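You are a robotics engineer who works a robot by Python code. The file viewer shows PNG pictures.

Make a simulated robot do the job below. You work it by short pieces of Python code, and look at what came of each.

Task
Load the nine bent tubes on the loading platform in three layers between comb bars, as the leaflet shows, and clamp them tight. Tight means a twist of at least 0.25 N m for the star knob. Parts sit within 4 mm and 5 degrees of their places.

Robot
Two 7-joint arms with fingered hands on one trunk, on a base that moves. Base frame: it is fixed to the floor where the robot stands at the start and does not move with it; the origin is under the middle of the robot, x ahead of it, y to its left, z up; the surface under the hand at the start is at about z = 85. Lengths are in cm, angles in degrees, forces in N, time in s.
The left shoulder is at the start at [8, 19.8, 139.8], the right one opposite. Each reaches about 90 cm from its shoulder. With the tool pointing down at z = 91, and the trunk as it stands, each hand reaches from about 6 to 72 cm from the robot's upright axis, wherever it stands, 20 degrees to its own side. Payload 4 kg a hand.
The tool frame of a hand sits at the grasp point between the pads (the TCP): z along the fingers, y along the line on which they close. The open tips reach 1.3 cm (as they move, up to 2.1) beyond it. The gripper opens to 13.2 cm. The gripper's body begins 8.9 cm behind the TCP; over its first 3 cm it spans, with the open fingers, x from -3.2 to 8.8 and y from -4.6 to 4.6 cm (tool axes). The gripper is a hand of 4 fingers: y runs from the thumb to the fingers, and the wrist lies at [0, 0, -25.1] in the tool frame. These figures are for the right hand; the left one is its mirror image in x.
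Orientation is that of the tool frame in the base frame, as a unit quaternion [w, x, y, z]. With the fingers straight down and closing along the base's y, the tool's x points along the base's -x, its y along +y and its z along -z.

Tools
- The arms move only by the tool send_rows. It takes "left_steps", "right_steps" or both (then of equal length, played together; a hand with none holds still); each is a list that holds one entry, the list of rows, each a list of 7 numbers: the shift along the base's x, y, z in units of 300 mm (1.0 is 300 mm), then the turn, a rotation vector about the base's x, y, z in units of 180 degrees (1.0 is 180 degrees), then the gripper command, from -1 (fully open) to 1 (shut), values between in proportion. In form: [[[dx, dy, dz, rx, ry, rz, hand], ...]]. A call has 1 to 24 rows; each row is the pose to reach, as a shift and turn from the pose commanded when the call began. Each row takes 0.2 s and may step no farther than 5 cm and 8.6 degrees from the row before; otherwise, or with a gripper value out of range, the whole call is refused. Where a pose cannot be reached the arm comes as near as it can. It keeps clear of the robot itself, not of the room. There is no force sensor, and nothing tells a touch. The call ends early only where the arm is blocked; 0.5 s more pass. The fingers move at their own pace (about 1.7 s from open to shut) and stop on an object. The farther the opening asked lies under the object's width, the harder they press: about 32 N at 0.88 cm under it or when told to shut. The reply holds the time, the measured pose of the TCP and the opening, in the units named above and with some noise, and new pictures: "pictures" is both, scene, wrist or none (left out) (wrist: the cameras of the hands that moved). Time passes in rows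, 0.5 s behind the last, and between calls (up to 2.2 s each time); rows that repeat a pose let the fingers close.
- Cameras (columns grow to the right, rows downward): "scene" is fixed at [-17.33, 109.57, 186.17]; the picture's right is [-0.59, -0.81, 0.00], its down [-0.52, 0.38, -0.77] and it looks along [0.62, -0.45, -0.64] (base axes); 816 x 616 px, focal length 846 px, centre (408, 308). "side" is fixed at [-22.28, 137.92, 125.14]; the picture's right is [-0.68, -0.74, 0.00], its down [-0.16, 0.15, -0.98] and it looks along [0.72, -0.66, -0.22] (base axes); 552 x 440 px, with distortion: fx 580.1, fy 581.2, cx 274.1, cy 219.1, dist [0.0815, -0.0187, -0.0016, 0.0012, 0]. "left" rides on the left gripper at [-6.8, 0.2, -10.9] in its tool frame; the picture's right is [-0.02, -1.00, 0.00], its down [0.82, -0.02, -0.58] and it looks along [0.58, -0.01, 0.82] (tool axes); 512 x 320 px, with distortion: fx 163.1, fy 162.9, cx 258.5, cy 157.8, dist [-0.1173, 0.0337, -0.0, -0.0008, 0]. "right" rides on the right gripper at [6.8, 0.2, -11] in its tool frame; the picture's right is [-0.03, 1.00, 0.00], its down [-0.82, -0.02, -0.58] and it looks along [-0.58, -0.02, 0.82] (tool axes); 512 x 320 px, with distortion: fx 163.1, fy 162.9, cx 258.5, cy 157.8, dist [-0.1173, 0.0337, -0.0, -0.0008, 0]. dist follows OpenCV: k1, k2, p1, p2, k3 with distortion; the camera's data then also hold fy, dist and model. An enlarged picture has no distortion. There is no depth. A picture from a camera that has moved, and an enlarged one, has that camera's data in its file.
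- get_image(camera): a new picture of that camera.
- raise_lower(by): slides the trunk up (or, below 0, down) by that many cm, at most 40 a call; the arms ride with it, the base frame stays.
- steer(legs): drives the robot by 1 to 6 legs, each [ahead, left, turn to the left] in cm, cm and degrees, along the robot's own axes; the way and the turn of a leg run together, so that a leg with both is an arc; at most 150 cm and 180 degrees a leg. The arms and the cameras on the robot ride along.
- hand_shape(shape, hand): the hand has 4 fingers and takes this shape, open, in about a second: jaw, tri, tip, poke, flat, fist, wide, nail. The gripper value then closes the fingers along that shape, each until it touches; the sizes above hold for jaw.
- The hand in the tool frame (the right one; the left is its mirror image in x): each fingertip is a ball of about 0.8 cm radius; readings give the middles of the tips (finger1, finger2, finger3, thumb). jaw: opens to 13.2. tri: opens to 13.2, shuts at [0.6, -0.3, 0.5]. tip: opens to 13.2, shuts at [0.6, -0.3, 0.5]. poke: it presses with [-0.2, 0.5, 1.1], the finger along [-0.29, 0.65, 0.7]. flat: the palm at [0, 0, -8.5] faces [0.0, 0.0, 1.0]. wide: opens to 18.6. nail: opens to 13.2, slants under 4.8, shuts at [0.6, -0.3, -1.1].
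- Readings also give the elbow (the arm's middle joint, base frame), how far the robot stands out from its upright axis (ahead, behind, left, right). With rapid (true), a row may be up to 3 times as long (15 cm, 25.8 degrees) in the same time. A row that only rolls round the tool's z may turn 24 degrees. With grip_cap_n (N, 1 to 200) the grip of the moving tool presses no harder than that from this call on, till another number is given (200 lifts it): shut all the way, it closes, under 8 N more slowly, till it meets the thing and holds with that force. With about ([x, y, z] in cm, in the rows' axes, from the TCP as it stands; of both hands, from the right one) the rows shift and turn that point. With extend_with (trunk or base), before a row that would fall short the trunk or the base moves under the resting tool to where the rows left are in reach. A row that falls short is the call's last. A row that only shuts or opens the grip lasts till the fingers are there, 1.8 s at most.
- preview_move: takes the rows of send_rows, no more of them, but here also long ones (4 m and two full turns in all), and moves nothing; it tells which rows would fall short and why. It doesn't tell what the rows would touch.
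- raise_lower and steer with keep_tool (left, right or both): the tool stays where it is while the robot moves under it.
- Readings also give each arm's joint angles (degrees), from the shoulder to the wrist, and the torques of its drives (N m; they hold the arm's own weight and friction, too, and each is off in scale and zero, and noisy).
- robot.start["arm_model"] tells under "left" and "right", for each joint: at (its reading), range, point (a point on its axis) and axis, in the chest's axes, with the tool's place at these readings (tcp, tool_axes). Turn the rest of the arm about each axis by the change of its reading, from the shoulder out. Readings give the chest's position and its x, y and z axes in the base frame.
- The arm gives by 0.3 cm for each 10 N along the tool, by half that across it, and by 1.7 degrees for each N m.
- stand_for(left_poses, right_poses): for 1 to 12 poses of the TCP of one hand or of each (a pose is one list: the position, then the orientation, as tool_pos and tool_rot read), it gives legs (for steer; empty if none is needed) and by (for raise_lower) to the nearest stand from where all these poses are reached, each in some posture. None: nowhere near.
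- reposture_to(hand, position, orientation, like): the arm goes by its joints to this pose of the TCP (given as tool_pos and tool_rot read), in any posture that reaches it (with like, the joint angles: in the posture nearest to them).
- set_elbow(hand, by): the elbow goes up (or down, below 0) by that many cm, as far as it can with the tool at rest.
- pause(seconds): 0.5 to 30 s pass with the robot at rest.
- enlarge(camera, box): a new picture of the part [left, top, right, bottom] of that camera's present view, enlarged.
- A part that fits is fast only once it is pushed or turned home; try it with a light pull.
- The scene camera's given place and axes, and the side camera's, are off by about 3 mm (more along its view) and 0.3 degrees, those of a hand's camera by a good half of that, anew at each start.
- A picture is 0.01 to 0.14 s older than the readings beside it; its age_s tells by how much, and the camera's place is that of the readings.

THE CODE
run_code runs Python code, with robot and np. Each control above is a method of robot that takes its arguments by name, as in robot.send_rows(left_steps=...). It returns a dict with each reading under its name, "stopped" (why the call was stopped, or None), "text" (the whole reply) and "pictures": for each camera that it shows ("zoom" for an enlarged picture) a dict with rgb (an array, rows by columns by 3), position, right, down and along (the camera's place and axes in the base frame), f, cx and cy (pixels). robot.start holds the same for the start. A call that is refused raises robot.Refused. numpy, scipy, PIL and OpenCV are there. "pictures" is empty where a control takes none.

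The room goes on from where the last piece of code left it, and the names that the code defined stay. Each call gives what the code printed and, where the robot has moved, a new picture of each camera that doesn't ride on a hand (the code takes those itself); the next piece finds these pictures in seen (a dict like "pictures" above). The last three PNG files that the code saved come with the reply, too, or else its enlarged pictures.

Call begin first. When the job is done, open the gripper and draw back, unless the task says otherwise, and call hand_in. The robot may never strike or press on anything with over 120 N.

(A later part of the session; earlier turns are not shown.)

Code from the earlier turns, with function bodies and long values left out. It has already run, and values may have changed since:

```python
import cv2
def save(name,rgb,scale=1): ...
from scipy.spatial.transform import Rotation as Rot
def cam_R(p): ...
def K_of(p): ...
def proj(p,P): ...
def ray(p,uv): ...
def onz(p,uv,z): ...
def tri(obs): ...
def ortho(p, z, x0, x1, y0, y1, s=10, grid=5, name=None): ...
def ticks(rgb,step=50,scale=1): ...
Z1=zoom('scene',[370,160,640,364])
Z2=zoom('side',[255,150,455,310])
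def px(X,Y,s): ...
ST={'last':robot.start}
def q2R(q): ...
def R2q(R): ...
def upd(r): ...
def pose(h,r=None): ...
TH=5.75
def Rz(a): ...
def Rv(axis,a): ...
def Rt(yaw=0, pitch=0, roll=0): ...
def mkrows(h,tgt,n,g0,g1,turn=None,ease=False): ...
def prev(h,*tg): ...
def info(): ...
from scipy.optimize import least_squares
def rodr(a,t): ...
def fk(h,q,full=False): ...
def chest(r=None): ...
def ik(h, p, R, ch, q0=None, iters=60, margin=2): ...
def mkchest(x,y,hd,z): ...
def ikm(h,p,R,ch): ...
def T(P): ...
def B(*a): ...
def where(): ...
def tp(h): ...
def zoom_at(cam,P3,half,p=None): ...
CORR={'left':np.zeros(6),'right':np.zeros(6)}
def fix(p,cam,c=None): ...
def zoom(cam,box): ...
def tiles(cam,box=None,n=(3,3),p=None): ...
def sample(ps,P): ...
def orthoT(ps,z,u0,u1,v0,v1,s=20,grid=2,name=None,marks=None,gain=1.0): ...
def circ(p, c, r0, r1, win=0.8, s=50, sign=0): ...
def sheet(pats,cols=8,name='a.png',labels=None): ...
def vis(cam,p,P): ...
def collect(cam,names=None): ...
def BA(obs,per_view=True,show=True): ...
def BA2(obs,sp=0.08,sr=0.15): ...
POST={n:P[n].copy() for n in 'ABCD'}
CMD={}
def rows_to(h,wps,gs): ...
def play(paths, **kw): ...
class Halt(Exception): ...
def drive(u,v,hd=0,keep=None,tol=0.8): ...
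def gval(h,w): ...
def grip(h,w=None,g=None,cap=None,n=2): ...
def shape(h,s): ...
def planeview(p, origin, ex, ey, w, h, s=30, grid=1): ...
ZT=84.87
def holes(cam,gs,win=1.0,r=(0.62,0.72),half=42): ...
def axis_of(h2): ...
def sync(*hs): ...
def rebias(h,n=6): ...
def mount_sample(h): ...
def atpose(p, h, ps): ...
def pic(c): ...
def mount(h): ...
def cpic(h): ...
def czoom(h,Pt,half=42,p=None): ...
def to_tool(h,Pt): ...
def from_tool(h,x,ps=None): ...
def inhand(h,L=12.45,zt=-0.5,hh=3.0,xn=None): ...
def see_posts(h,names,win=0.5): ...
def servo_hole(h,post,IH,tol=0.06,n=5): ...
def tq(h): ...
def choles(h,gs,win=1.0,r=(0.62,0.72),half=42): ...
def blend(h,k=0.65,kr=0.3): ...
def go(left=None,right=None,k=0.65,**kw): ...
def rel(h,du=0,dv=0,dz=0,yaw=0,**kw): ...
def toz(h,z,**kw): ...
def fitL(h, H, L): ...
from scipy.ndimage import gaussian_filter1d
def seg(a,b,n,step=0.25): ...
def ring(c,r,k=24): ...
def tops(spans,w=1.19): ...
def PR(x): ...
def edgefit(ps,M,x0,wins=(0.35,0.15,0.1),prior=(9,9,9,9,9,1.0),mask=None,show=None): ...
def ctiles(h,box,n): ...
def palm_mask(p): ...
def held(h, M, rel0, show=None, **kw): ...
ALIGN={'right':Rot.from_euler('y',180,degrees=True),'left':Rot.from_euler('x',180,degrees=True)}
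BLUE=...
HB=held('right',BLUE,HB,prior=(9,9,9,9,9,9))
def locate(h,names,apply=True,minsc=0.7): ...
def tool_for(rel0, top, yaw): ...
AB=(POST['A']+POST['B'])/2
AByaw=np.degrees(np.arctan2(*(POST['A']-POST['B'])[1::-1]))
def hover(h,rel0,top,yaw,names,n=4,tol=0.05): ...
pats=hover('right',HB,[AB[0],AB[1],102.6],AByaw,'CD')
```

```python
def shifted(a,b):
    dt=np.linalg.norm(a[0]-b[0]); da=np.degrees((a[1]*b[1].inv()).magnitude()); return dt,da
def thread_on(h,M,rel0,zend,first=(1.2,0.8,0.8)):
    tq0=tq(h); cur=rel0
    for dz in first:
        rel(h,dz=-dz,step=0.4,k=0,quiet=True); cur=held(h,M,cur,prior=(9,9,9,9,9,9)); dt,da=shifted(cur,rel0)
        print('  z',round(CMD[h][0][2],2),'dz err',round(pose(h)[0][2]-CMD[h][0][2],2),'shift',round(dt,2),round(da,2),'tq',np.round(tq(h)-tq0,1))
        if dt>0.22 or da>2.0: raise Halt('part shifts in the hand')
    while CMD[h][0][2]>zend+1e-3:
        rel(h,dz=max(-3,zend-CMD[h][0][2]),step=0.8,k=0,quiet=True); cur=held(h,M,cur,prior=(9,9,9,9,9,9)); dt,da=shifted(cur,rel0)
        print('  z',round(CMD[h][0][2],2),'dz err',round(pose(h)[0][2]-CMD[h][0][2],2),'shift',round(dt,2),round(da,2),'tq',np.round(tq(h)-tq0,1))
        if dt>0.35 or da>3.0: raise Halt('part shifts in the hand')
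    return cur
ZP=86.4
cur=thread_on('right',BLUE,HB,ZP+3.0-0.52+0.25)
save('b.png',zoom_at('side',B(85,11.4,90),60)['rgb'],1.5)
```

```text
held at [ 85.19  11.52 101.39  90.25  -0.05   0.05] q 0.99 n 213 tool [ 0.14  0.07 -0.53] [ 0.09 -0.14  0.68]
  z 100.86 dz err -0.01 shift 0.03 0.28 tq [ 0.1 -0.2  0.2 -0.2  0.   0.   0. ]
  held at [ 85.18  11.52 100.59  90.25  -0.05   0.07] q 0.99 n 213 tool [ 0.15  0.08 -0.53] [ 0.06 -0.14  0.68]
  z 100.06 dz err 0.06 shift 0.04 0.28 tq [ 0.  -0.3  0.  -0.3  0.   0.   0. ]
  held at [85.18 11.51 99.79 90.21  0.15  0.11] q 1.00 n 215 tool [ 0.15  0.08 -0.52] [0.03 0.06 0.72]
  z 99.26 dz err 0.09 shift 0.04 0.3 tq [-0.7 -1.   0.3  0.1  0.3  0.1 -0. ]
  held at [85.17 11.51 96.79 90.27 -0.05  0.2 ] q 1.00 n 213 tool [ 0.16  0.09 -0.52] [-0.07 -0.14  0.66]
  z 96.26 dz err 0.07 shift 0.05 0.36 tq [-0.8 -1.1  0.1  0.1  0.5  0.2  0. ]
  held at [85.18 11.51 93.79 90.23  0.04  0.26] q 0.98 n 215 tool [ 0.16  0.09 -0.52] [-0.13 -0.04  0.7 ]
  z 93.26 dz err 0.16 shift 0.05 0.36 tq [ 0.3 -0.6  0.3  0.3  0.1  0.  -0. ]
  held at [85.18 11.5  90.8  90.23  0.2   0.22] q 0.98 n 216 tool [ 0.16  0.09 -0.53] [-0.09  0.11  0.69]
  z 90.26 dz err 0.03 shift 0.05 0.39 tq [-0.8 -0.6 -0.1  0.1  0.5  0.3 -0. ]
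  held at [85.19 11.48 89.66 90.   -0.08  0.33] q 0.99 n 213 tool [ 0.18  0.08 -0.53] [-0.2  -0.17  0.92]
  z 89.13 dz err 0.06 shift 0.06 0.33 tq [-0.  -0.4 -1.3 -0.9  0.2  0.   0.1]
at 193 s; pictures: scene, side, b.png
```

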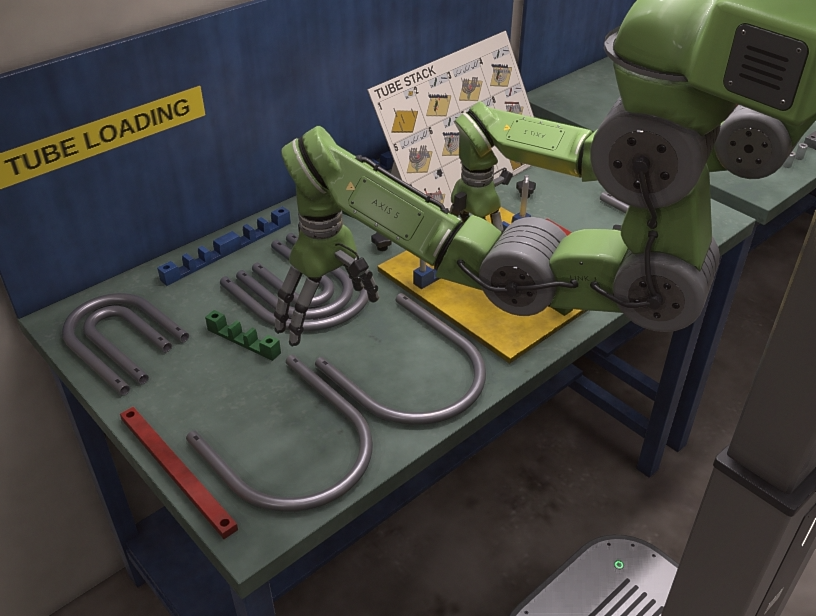

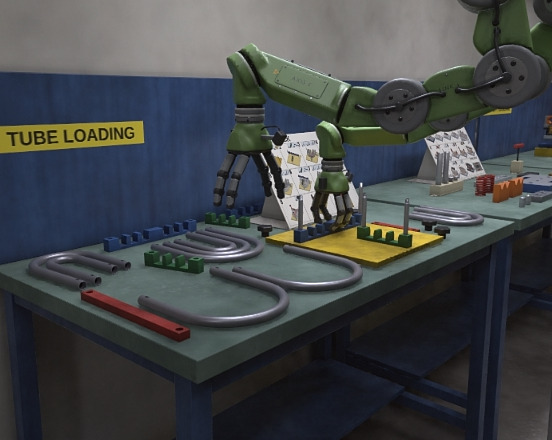

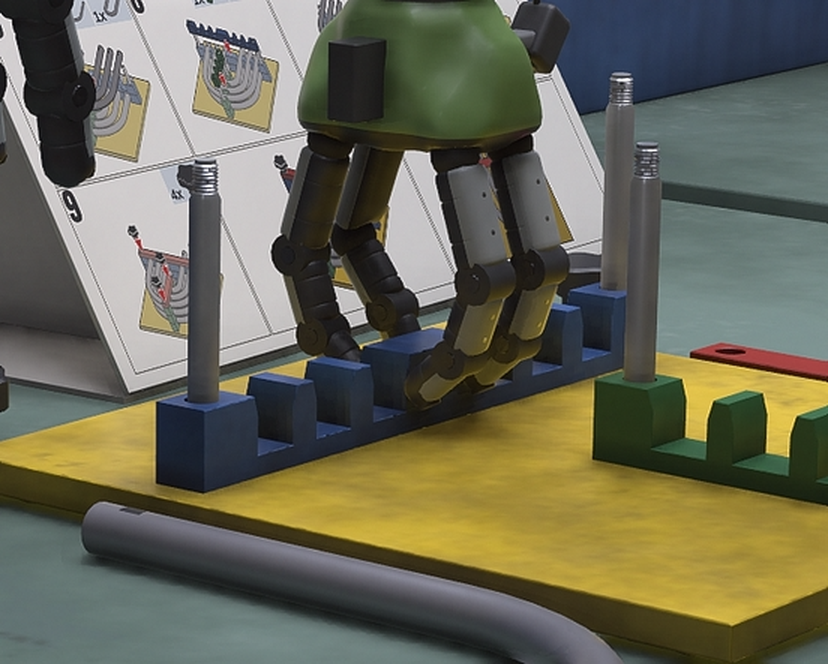

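```python
print(grip('right',4.0))
toz('right',103,step=2)
RAD={'S':3.6,'M':7.2,'L':10.8}; LS,LL=13.0,16.6
def centerline(R,step=0.6):
    P=[];Tn=[]
    for s in np.arange(LS-0.6,0,-step): P.append([s,R,0]);Tn.append([-1,0,0])
    for a in np.arange(0,np.pi,step/R): P.append([-R*np.sin(a),R*np.cos(a),0]);Tn.append([-np.cos(a),-np.sin(a),0])
    for s in np.arange(0,LL-0.6,step): P.append([s,-R,0]);Tn.append([1,0,0])
    return np.array(P),np.array(Tn)
def tubefit(views,size,x0,wins=(0.7,0.3,0.15),prior=(9,9,0.15,30,0.3,0.3),show=None,r=1.0,freeR=False,quiet=False):
    # views: list of tile lists. x = bend centre u,v,z, yaw (legs' direction), pitch, roll
    if isinstance(views[0],dict): views=[views]
    x=np.array(x0,float); Rr=RAD[size]; P,Tn=centerline(Rr); Nn=np.cross(Tn,[0,0,1.])
    for w in wins:
        data=[]
        for ps in views:
            o=T(ps[0]['position']); R=PR(x); Pw=R.apply(P)+x[:3]; Tw=R.apply(Tn)
            wv=o-Pw; wv-=Tw*(wv*Tw).sum(1)[:,None]; D=np.linalg.norm(wv,axis=1)[:,None]; wv/=D; e=np.cross(Tw,wv)
            d=np.arange(-w-.12,w+.121,0.02)
            for sg in (1,-1):
                Q=Pw[:,None]+sg*e[:,None]*(r/np.sqrt(1-(r/D)**2)+d[None,:])[...,None]
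                im=sample(ps,B(Q.reshape(-1,3)).reshape(Q.shape)).astype(float); ok=(im.sum(-1)>0).all(1)
                sq=np.sqrt(im); ch=(sq[...,0]+sq[...,2])/2-sq[...,1]
                gc=-gaussian_filter1d(ch,2.0,axis=1,order=1); gl=np.linalg.norm(gaussian_filter1d(sq,1.5,axis=1,order=1),axis=-1)
                g=(np.maximum(gc,0)*6+gl*0.35)*np.exp(-.5*(d/w/1.3)**2); g[:,np.abs(d)>w]=0
                j=g.argmax(1); gm=g.max(1); ok&=gm>0.05
                ob=Q[np.arange(len(P)),j]; ry=ob-o; ry/=np.linalg.norm(ry,axis=1)[:,None]
                data.append((o,ry[ok],np.where(ok)[0],sg,np.sqrt(np.minimum(gm[ok],.3)/.3)))
        def res(y):
            R=PR(y); out=[]; rr=r+(y[7] if freeR else 0)
            for o,ry,ix,sg,wt in data:
                Pw=R.apply(P[ix]+(Nn[ix]*y[6] if freeR else 0))+y[:3]; Tw=R.apply(Tn[ix]); n=np.cross(ry,Tw); n/=np.linalg.norm(n,axis=1)[:,None]
                out.append((((o-Pw)*n).sum(1)*sg-rr)*wt/0.04)
            return np.r_[np.concatenate(out),(y[:6]-np.array(x0))/np.array(prior)*4]
        s=least_squares(res,np.r_[x,0,0] if freeR else x,loss='cauchy'); x=s.x[:6]
    q=(np.abs(s.fun[:-6])<1.5).mean()
    if not quiet: print(f'  tube {size}',np.round(s.x,2),f'q {q:.2f} n {len(s.fun)-6}')
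    if show:
        R=PR(x); Pw=R.apply(P)+x[:3]; lo=Pw.min(0)-4;hi=Pw.max(0)+4
        orthoT(views[0],x[2],lo[0],hi[0],lo[1],hi[1],s=24,grid=2,name=show,marks=[R.apply(P+Nn*r)+x[:3],R.apply(P-Nn*r)+x[:3]])
    return x
go(left=(B(67,43,106),Rt(-180)),gl=gval('left',5))
TS=ctiles('left',(90,0,420,230),(3,3))
orthoT(TS,ZT+1,55,92,26,60,s=24,name='a.png');
```

```text
[4.17]
R at [ 85.4   11.68 103.16] err [0.14 0.02 0.16] [ 0.  -0.2 -0.2] w 4.17 J [-13.0, 14.4, 55.5, 33.9, 132.7, 130.5, -34.8]
L at [ 67.02  43.29 105.88] err [ 0.02  0.29 -0.12] [ 0.   0.1 -0. ] w 4.92 J [6.8, -42.4, 91.0, 68.5, 71.0, -160.5, -26.1]
at 200 s; pictures: scene, side, a.png
```

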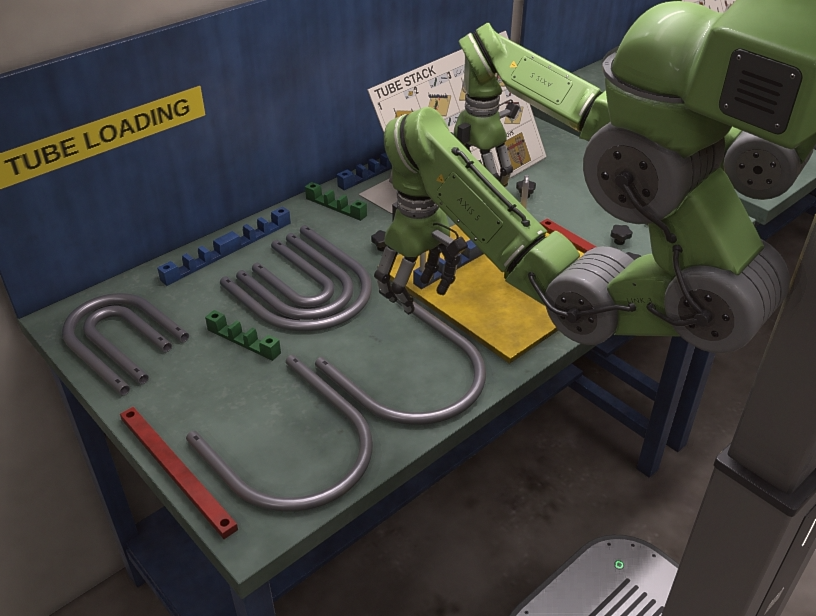

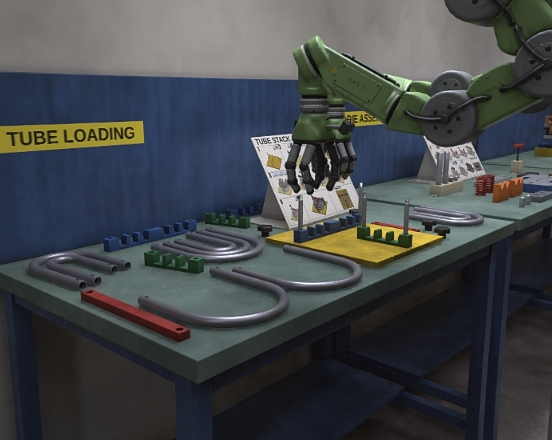

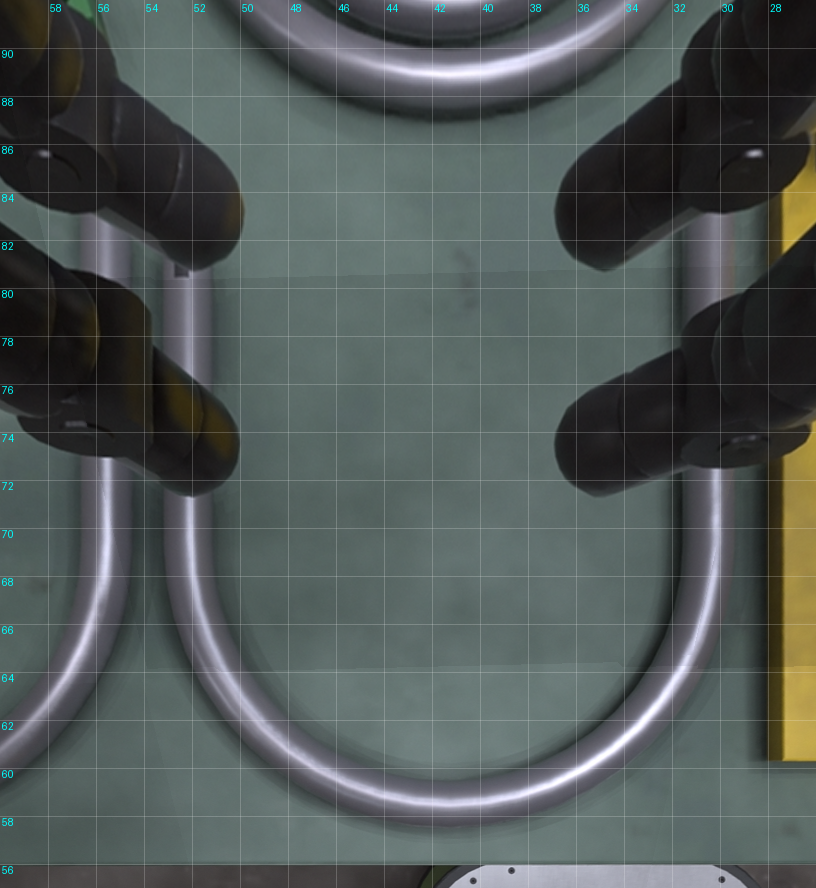

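```python
x=tubefit(TS,'L',[69.3,41.4,ZT+1,0,0,0],freeR=True)
go(right=(B(78,10,103),Rt(-30)),gr=gval('right',3.4))
go(left=(B(78,40,103),Rt(-180)),gl=gval('left',3.4))
drive(16,60)
print(tp('left'),tp('right'))
go(right=(B(64,50,102),Rt(-30)),left=(B(68,76,103),Rt(-180)))
V1=ctiles('left',(40,0,440,230),(3,2)); V2=ctiles('right',(130,0,500,230),(3,2))
xl=tubefit(V1,'L',[69.5,66.5,ZT+1,0,0,0],show='a.png',wins=(1.0,0.5,0.25,0.15))
xr=tubefit(V2,'L',xl,show='b.png')
xx=tubefit([V1,V2],'L',xl,freeR=True,prior=(9,9,2,30,0.3,0.3))
```

```text
tube L [69.31 41.31 85.87  0.14 -0.04  0.    0.02 -0.02] q 0.89 n 206
R at [ 77.96  10.04 103.  ] err [-0.04  0.04  0.  ] [ 0.1 -0.1  0.1] w 3.38 J [-13.2, -3.7, 60.7, 57.8, 116.1, 152.5, 69.5]
L at [ 77.97  40.22 102.76] err [-0.03  0.22 -0.24] [-0.3  0.1 -0.1] w 3.38 J [1.1, -10.7, 71.7, 50.1, 57.4, -144.1, -34.2]
robot at [15.86  59.189  0.05 ] chest z 141.91
[ 67.259  79.059 102.65 ] [ 67.222  49.142 103.09 ]
L at [ 67.91  76.26 103.13] err [-0.09  0.26  0.13] [-0.2  0.  -0.1] w 3.41 J [-3.0, -8.4, 70.7, 47.9, 56.0, -142.5, -31.4]
R at [ 64.02  50.03 101.87] err [ 0.02  0.03 -0.13] [ 0.1 -0.1  0. ] w 3.38 J [-15.2, -11.2, 61.7, 63.2, 118.2, 149.9, 73.7]
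  tube L [69.2  66.34 85.73  0.15 -0.42  0.  ] q 0.94 n 204
  tube L [69.02 66.34 85.82  0.04 -0.1   0.04] q 0.82 n 152
  tube L [69.19 66.32 85.74  0.13 -0.47  0.48  0.01 -0.01] q 0.85 n 353
at 212 s; pictures: scene, side, a.png, b.png
```

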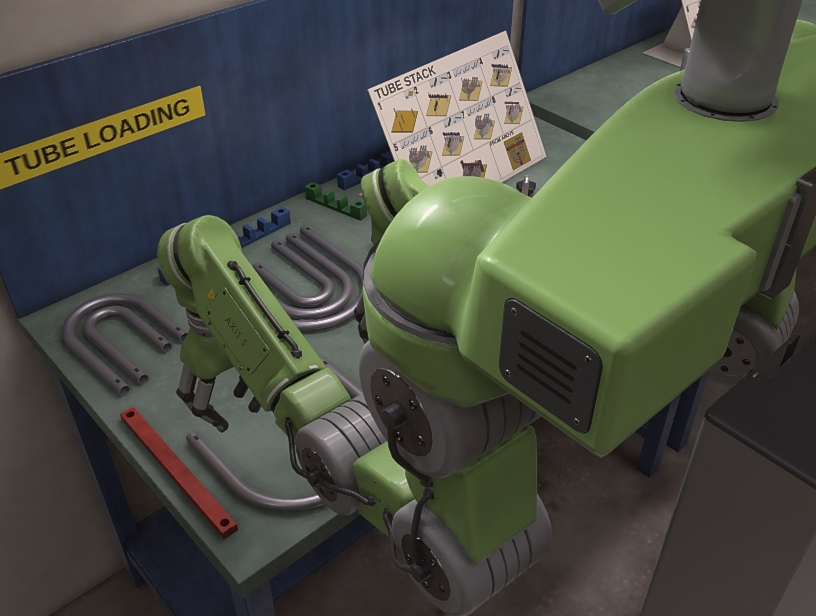

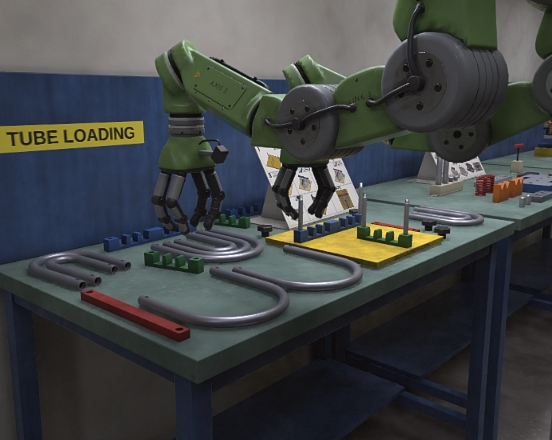

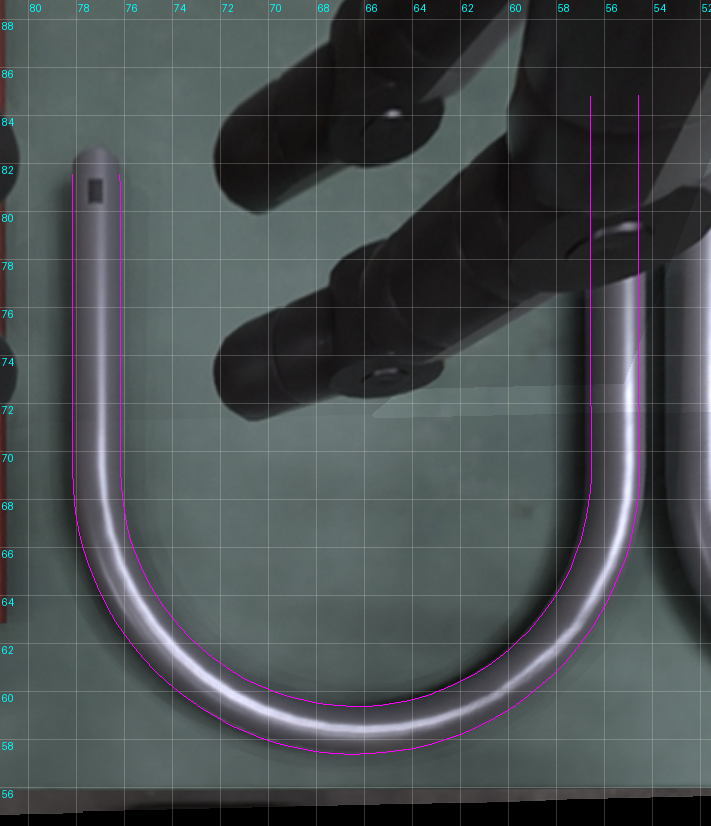

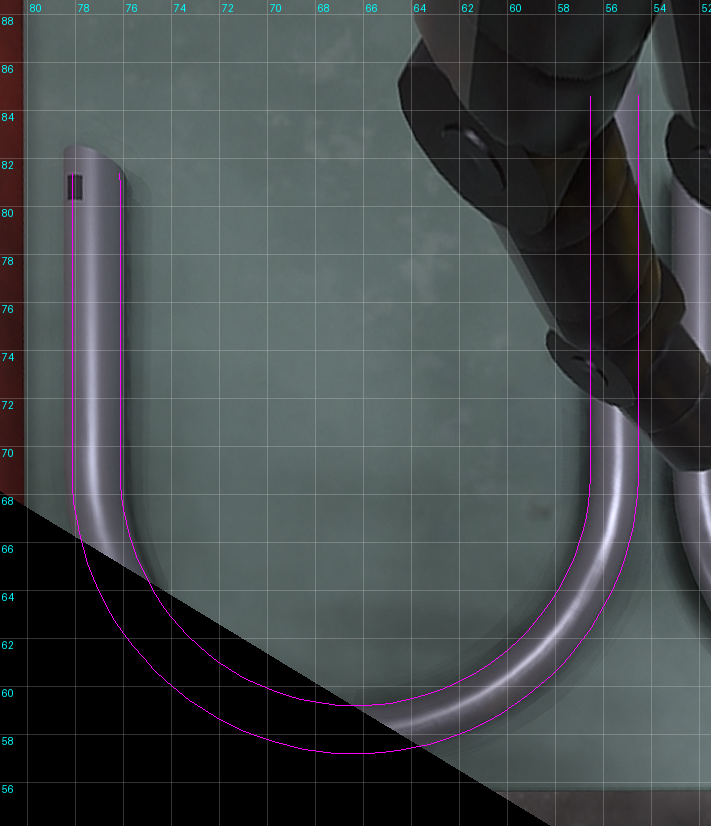

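```python
XT=np.array([69.15,66.33,ZT+1,0.1,0,0])
def tpt(x,p): return PR(x).apply(p)+x[:3]
def two_hand(x,dz=0.48,phi=30,xl=3.5,bias=0.0):
    f=np.radians(phi)
    pr=tpt(x,[-10.65*np.sin(f),-10.65*np.cos(f),dz]); pl=tpt(x,[xl,10.8-bias,dz])
    return dict(left=(B(pl),Rt(-180+x[3])),right=(B(pr),Rt(-phi+x[3])))
print(grip(['left','right'],3.0,n=3))
go(**two_hand(XT,8,bias=0.15))
go(**two_hand(XT,3.2,bias=0.15),step=1.5)
V1=ctiles('left',(130,0,390,200),(2,2)); V2=ctiles('right',(130,0,390,200),(2,2))
a=orthoT(V1,ZT+1.2,64,82,70,86,s=36,grid=1); b=orthoT(V2,ZT+1,56,74,48,64,s=36,grid=1)
save('a.png',np.hstack([a,b])); print(ST['last']['left_fingertips'],ST['last']['right_fingertips'])
```

```text
[2.93, 2.94]
L at [72.66 77.31 94.08] err [0.03 0.32 0.21] [-0.2  0.  -0.2] w 2.97 J [-1.7, 7.5, 46.4, 43.8, 41.4, -120.7, -47.3]
R at [63.9  57.3  93.81] err [ 0.06  0.2  -0.06] [ 0.1 -0.1 -0.1] w 2.94 J [-24.5, -0.4, 39.1, 66.0, 131.7, 131.8, 96.5]
L at [72.52 76.96 88.86] err [-0.12 -0.02 -0.21] [-0.2  0.  -0.2] w 2.97 J [-2.1, 10.4, 38.2, 42.0, 35.8, -110.2, -52.5]
R at [63.75 57.19 89.19] err [-0.09  0.09  0.12] [ 0.   0.  -0.2] w 2.94 J [-24.3, 1.9, 31.2, 65.0, 138.4, 121.1, 103.1]
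[[-1.84, 2.31, 0.5], [1.89, 2.25, 0.55], [1.82, -2.29, 0.49], [-1.75, -2.28, 0.46]] [[1.85, 2.24, 0.41], [-1.73, 2.18, 0.56], [-1.8, -2.36, 0.47], [1.94, -2.32, 0.45]]
at 217 s; pictures: scene, side, a.png
```

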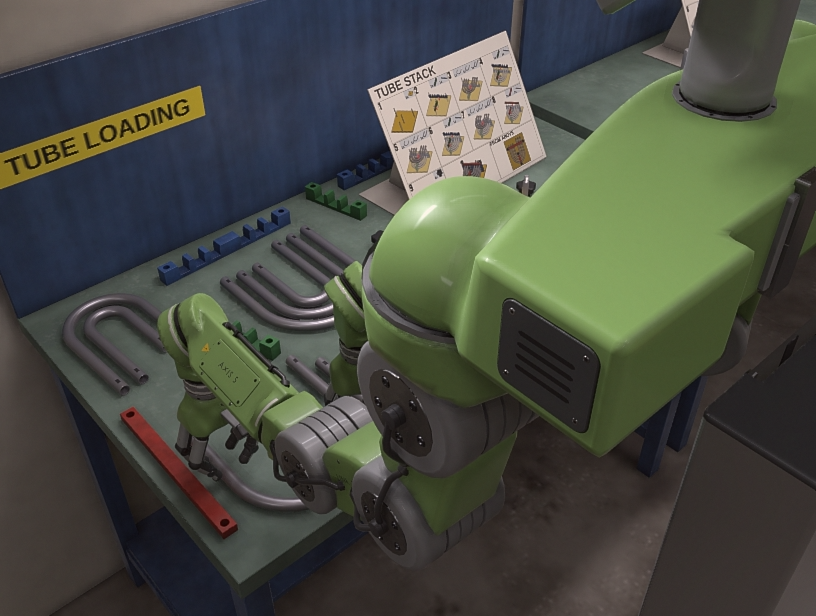

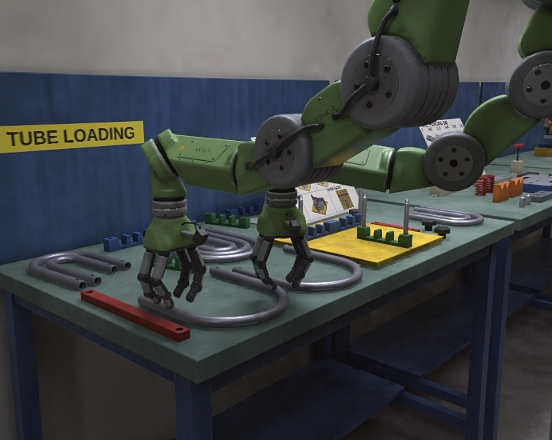

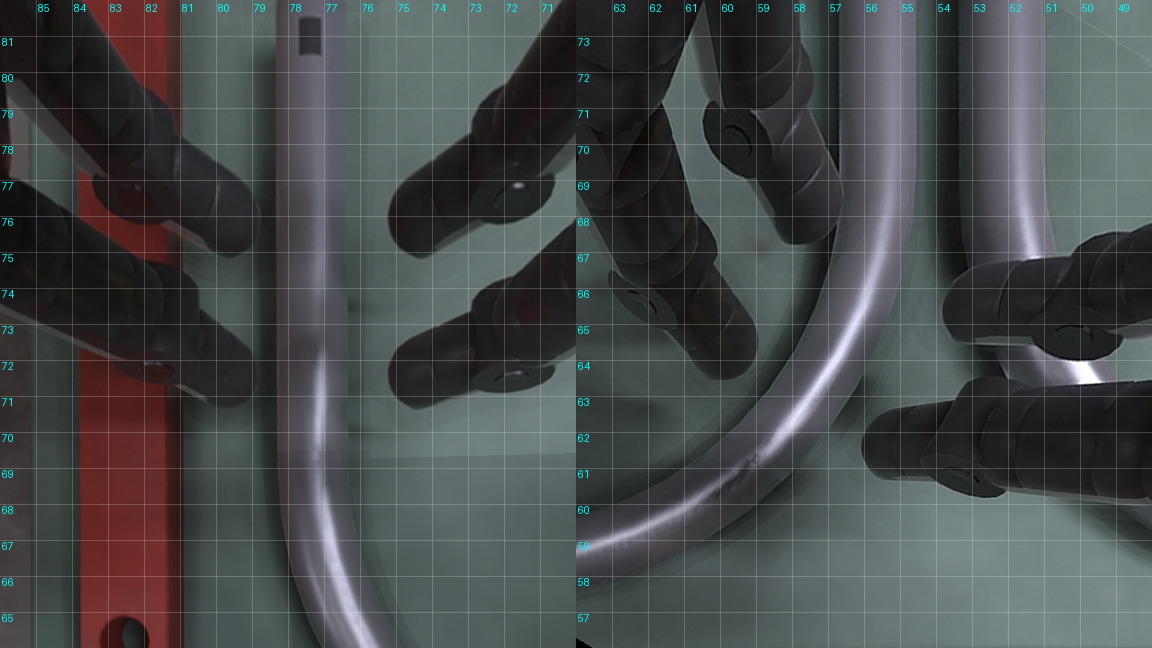

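```python
xl=tubefit(V1,'L',XT,prior=(0.05,9,0.05,0.3,0.1,0.1)); xr=tubefit(V2,'L',XT,prior=(9,9,0.05,0.3,0.1,0.1))
xl[2]=xr[2]=ZT+1; xl[3:]=xr[3:]=XT[3:]
go(left=two_hand(xl,0.55)['left'],right=two_hand(xr,0.55)['right'],step=0.8)
print(ST['last']['left_fingertips'],ST['last']['right_fingertips'])
tl0,tr0=tq('left'),tq('right')
print(grip(['left','right'],g=1,cap=30)); print(ST['last']['left_fingertips'],ST['last']['right_fingertips'])
rel(['left','right'],dz=3.5,step=0.7,k=0)
print(tq('left')-tl0,tq('right')-tr0); print(ST['last']['left_fingertips'],ST['last']['right_fingertips'])
V1=ctiles('left',(40,0,440,230),(3,2)); V2=ctiles('right',(130,0,500,230),(3,2))
xh=tubefit([V1,V2],'L',XT+[0,0,3.5,0,0,0],prior=(9,9,9,30,30,30),show='a.png')
save('b.png',zoom_at('side',B(69,66,90),110)['rgb'],1.5)
```

```text
tube L [69.24 66.52 85.8   0.23  0.   -0.  ] q 0.87 n 121
  tube L [69.13 66.46 85.91  0.13  0.    0.  ] q 0.89 n 153
L at [72.72 77.38 86.65] err [-0.    0.06  0.23] [ 0.5 -0.1  0.2] w 2.96 J [-1.8, 12.8, 33.7, 40.3, 32.7, -104.7, -55.1]
R at [63.92 57.26 86.35] err [ 0.1   0.04 -0.07] [0.  0.  0.2] w 2.94 J [-24.4, 4.2, 27.0, 62.7, 141.9, 114.9, 106.2]
[[-1.84, 2.31, 0.5], [1.89, 2.25, 0.55], [1.8, -2.19, 0.5], [-1.75, -2.28, 0.46]] [[1.85, 2.24, 0.41], [-1.73, 2.18, 0.56], [-1.8, -2.36, 0.47], [1.94, -2.32, 0.45]]
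[1.58, 1.63]
[[-1.8, 1.67, 0.39], [1.71, 1.55, 0.43], [1.77, -1.33, 0.35], [-1.81, -1.41, 0.4]] [[1.83, 1.46, 0.42], [-1.83, 1.48, 0.39], [-1.82, -1.41, 0.41], [1.87, -1.39, 0.37]]
L at [72.73 77.27 89.93] err [ 0.01 -0.09 -0.14] [-0.   0.  -0.1] w 1.57 J [-1.8, 10.0, 39.9, 42.0, 36.4, -111.9, -51.7]
R at [63.77 57.2  89.95] err [-0.11 -0.05  0.08] [ 0.  -0.   0.2] w 1.63 J [-24.4, 1.6, 32.2, 65.5, 137.3, 123.1, 101.5]
[-1.19  3.11  1.72  0.27  0.27  0.18  0.11] [-0.27  2.56  1.97  0.78  0.01 -0.01  0.06]
[[-1.8, 1.67, 0.39], [1.71, 1.55, 0.43], [1.77, -1.33, 0.35], [-1.81, -1.41, 0.4]] [[1.79, 1.49, 0.46], [-1.83, 1.48, 0.39], [-1.79, -1.54, 0.36], [1.87, -1.39, 0.37]]
  tube L [69.21 66.46 89.37 -0.51  0.15 -0.9 ] q 0.79 n 245
at 222 s; pictures: scene, side, a.png, b.png
```

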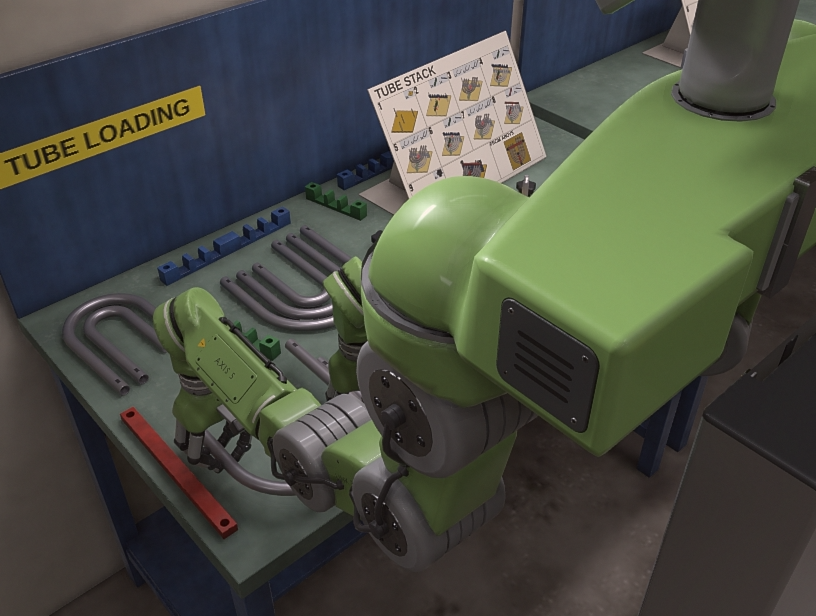

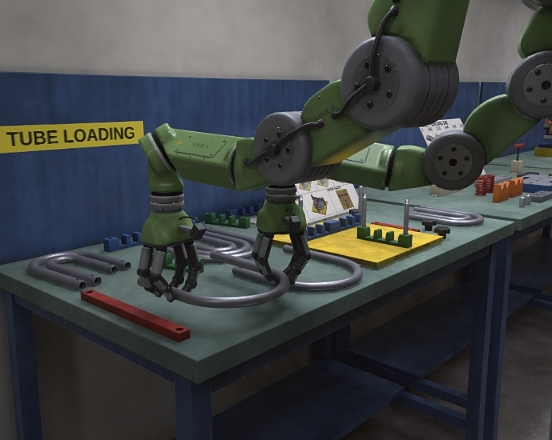

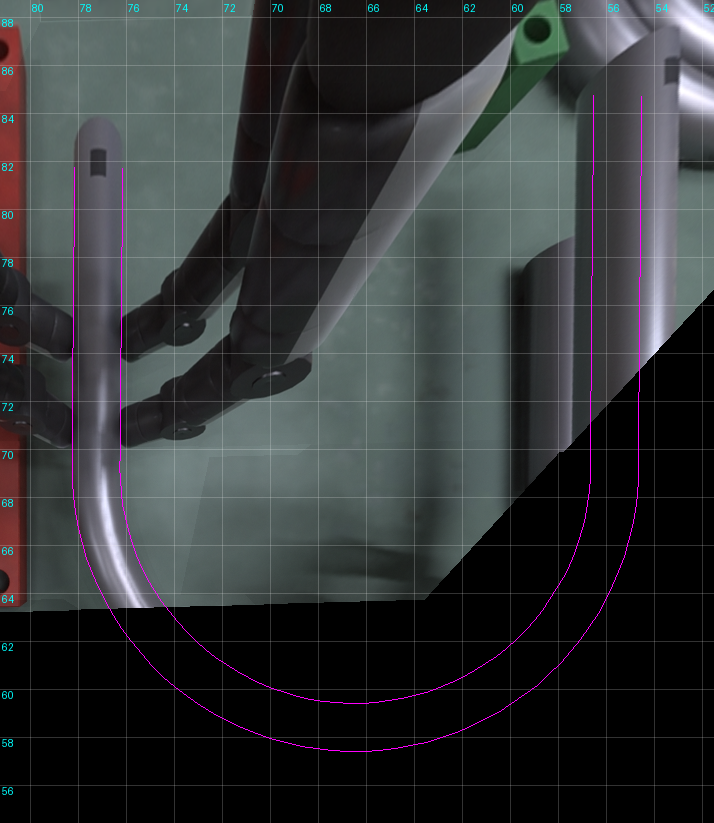

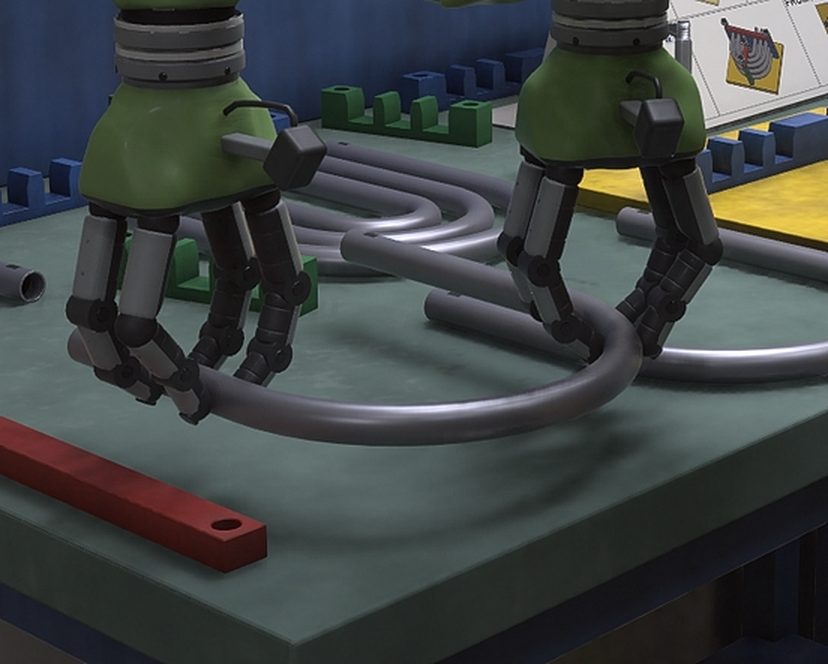

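```python
BOTH=['left','right']
rel(BOTH,dz=12,step=1.5,k=0)
def tube_in_tool(h,x): return to_tool(h,x[:3]),CMD[h][1].inv()*Rz(TH)*PR(x)
def tube_from_tool(h,r): return np.r_[from_tool(h,r[0]),(Rz(-TH)*CMD[h][1]*r[1]).as_euler('ZYX',degrees=True)]
xh[2]+=12; TT={h:tube_in_tool(h,xh) for h in BOTH}
w=where(); drive(w[0]+6.6,w[1]-55)
print(tp('left'),tp('right'),ST['last']['left_gripper_width'],ST['last']['right_gripper_width'])
for h in BOTH: print(tube_from_tool(h,TT[h]))
save('a.png',np.hstack([pic('left')['rgb'],pic('right')['rgb']]),1.6)
```

```text
L at [ 72.69  77.33 101.97] err [-0.03 -0.04 -0.1 ] [-0.1  0.  -0.1] w 1.58 J [-1.9, 5.6, 59.4, 41.9, 51.0, -136.0, -37.1]
R at [ 63.77  57.06 101.66] err [-0.12 -0.19 -0.21] [0.1 0.1 0.3] w 1.63 J [-24.3, -4.1, 55.3, 63.0, 117.2, 151.2, 81.1]
robot at [23.078  4.109  0.45 ] chest z 142.4
[ 79.578  22.933 101.96 ] [ 70.593   2.872 101.85 ] 1.58 1.62
[ 76.123  12.009 101.271  -0.237   0.18   -0.923]
[ 75.91   12.083 101.309  -0.447   0.214  -1.123]
at 228 s; pictures: scene, side, a.png
```

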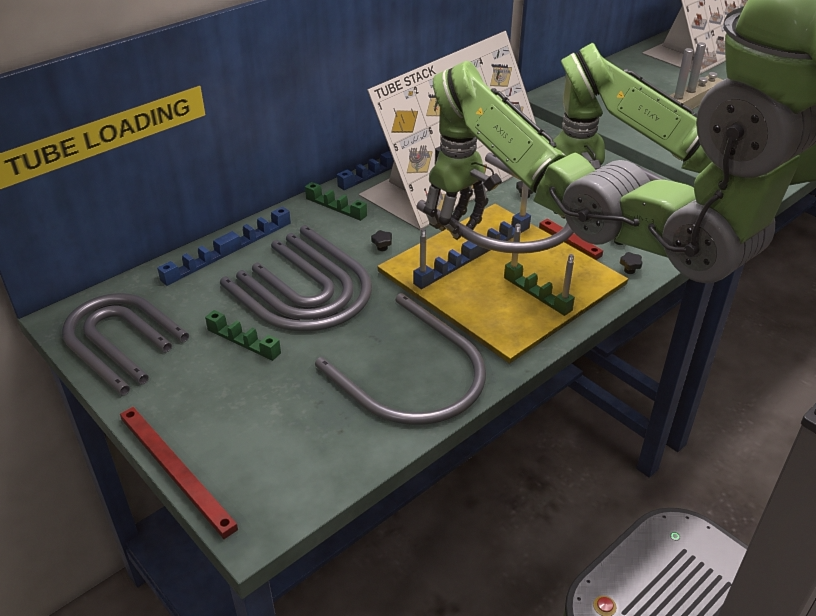

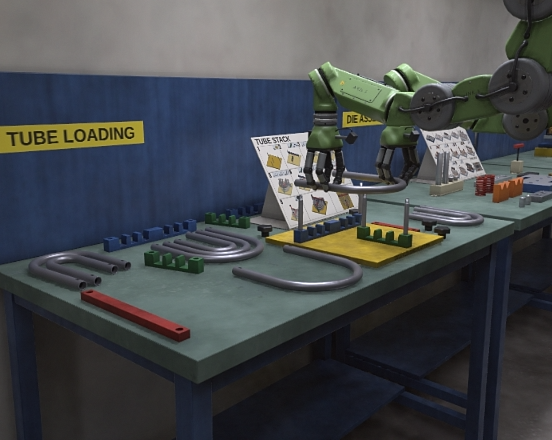

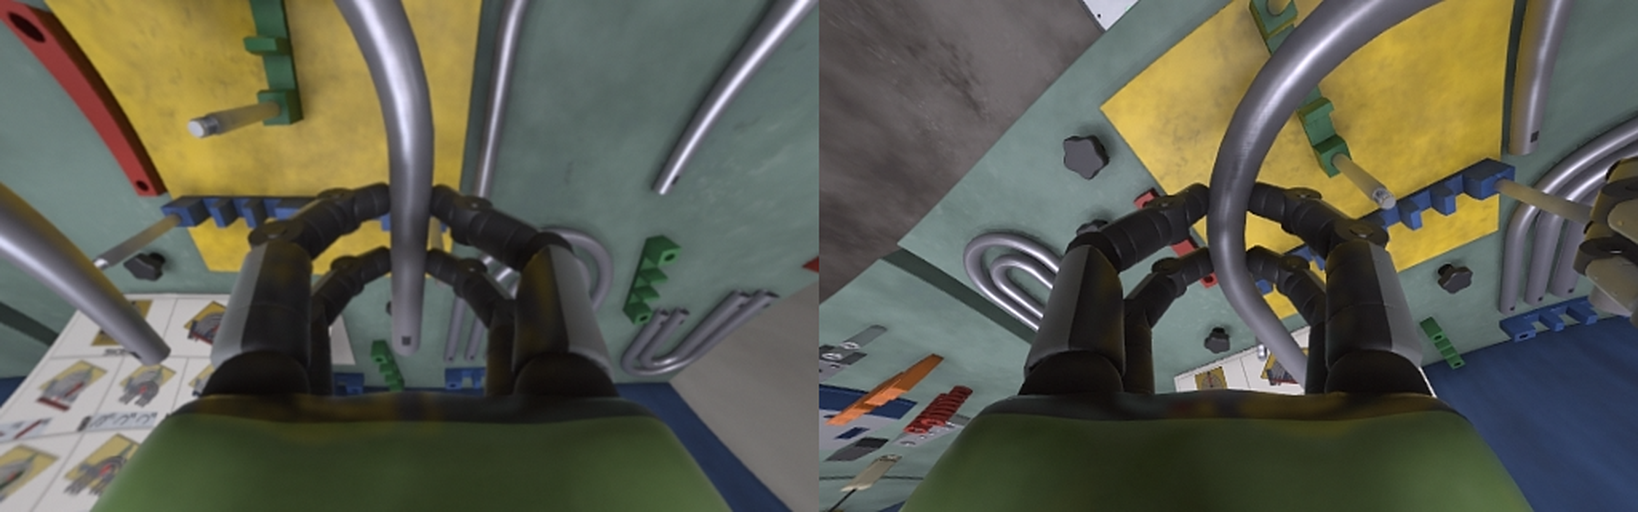

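```python
for cam,Z,s,pts in (('scene',Z1,1.5,[(242,316),(710,73),(671,294),(912,432)]),('side',Z2,2,[(254,251),(588,181),(610,236),(842,268)])):
    CORR[cam]=np.zeros(6)
    f=lambda c:np.r_[np.concatenate([(proj(fix(Z,cam,c),B(POST[n]))[0]-px(*p,s))/0.7 for n,p in zip('ABCD',pts)]),c/np.array([.3,.3,.5,.3,.3,.3])]
    o=least_squares(f,np.zeros(6)); CORR[cam]=o.x; print(cam,o.x,np.round(o.fun[:8]*0.7,1))
def views2():
    locate('left','CB'); locate('right','CA')
    return [ctiles('left',(0,0,340,230),(3,2)),ctiles('right',(200,0,440,245),(2,2))]
VV=views2()
x0=(tube_from_tool('left',TT['left'])+tube_from_tool('right',TT['right']))/2
xh=tubefit(VV,'L',x0,prior=(9,9,9,30,30,30),wins=(0.5,0.3,0.15))
sd=zoom_at('side',B(xh[:3]),75); sc_=zoom_at('scene',B(xh[:3]),100)
xh2=tubefit(VV+[[sd],[sc_]],'L',xh,prior=(9,9,9,30,30,30),wins=(0.4,0.25,0.15),show='a.png')
def overlay(p,size,x,name=None,scale=1.5):
    P,Tn=centerline(RAD[size],0.5); Pw=PR(x).apply(P)+x[:3]; Tw=PR(x).apply(Tn); wv=T(p['position'])-Pw; e=np.cross(Tw,wv); e/=np.linalg.norm(e,axis=1)[:,None]
    im=cv2.resize(p['rgb'],None,fx=scale,fy=scale,interpolation=cv2.INTER_CUBIC)
    for sg in (1,-1):
        for a in proj(p,B(Pw+sg*e)): cv2.circle(im,(int(round((a[0]+.5)*scale-.5)),int(round((a[1]+.5)*scale-.5))),1,(255,0,255),-1)
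    if name: save(name,im)
    return im
overlay(sd,'L',xh2,'b.png');
```

```text
scene [-0.022  0.18  -0.74   0.119 -0.074 -0.019] [-0.5  0.   0.1 -0.4  0.1  0.3  0.3  0.1]
side [-0.024 -0.047 -0.181 -0.044  0.203 -0.084] [ 0.  -0.3 -0.1  0.  -0.6  0.4  0.5 -0.1]
  locate ['C'] [-0.07  0.02 -0.02  0.01  0.   -0.02] res 0.003
  locate ['C'] [ 0.01 -0.01  0.    0.   -0.   -0.  ] res 0.0
  tube L [ 75.97  12.   101.16  -0.23  -0.17  -0.65] q 0.85 n 234
  tube L [ 75.95  12.02 101.4   -0.2   -0.27   0.5 ] q 0.84 n 623
at 228 s; pictures: a.png, b.png
```

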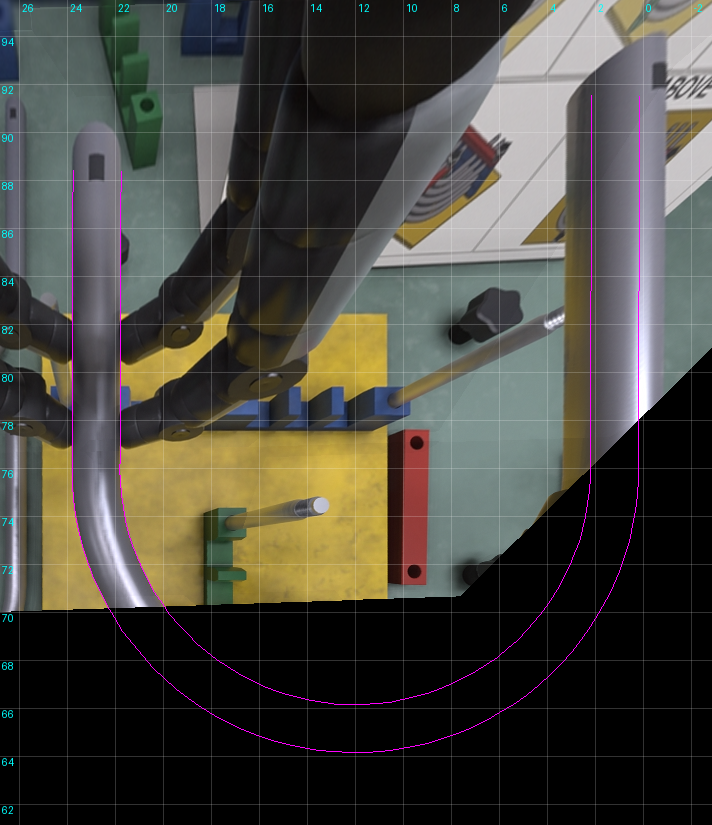

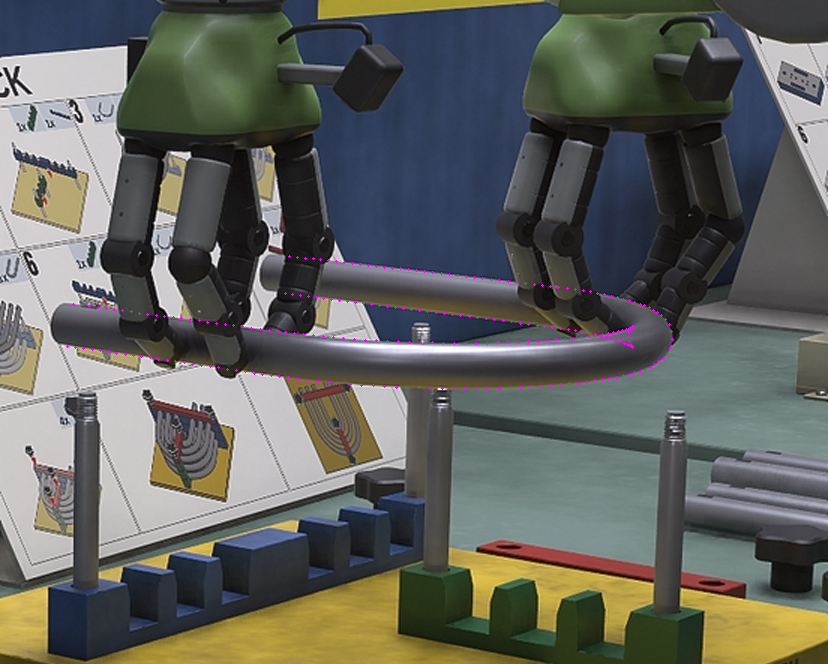

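```python
def move2(xfrom,xto,level=False,**kw):
    Rf=PR(xfrom) if level else Rz(xfrom[3]); Rto=PR(xto) if level else Rz(xto[3]); D=Rto*Rf.inv(); Db=Rz(TH)*D*Rz(-TH)
    return go(**{h:(B(D.apply(T(CMD[h][0])-xfrom[:3])+xto[:3]),Db*CMD[h][1]) for h in BOTH},k=0,**kw)
def SEAT(layer,dz=0): return np.array([75.83,11.43,ZP+3.0*layer+1.8+dz,0,0,0])
def fit2(x0,show=None):
    VV=views2(); sd=zoom_at('side',B(x0[:3]),75); sc_=zoom_at('scene',B(x0[:3]),100)
    x=tubefit(VV+[[sd],[sc_]],'L',x0,prior=(9,9,9,30,30,30),wins=(0.4,0.25,0.15))
    if show: overlay(sd,'L',x,show)
    return x
x1=SEAT(0); x1[2]=xh2[2]; move2(xh2,x1,step=1)
move2(x1,SEAT(0,3.0),step=1.2)
xh=fit2(SEAT(0,3.0),'a.png')
save('b.png',np.hstack([pic('left')['rgb'],pic('right')['rgb']]),1.6)
```

```text
L at [ 79.44  22.25 102.05] err [ 0.09 -0.13  0.11] [-0.  -0.  -0.2] w 1.58 J [-2.6, 5.2, 60.0, 41.8, 51.0, -136.1, -36.3]
R at [ 70.55   2.12 101.66] err [ 0.03 -0.14 -0.19] [ 0.1  0.1 -0.1] w 1.62 J [-23.7, -5.0, 56.0, 63.2, 116.6, 151.7, 80.4]
L at [79.28 22.2  91.75] err [-0.07 -0.18  0.01] [-0.  -0.  -0.2] w 1.58 J [-2.6, 8.3, 43.4, 43.1, 38.6, -116.2, -48.7]
R at [70.41  2.08 91.68] err [-0.11 -0.18  0.03] [-0.   0.  -0.2] w 1.62 J [-23.8, 0.4, 34.0, 68.6, 133.4, 129.2, 97.4]
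  locate [] [0. 0. 0. 0. 0. 0.] res None
  locate ['C'] [ 0.08 -0.12  0.02  0.02  0.01 -0.02] res 0.005
  tube L [75.79 11.33 91.27  0.57 -0.31  0.18] q 0.64 n 622
at 232 s; pictures: scene, side, a.png, b.png
```

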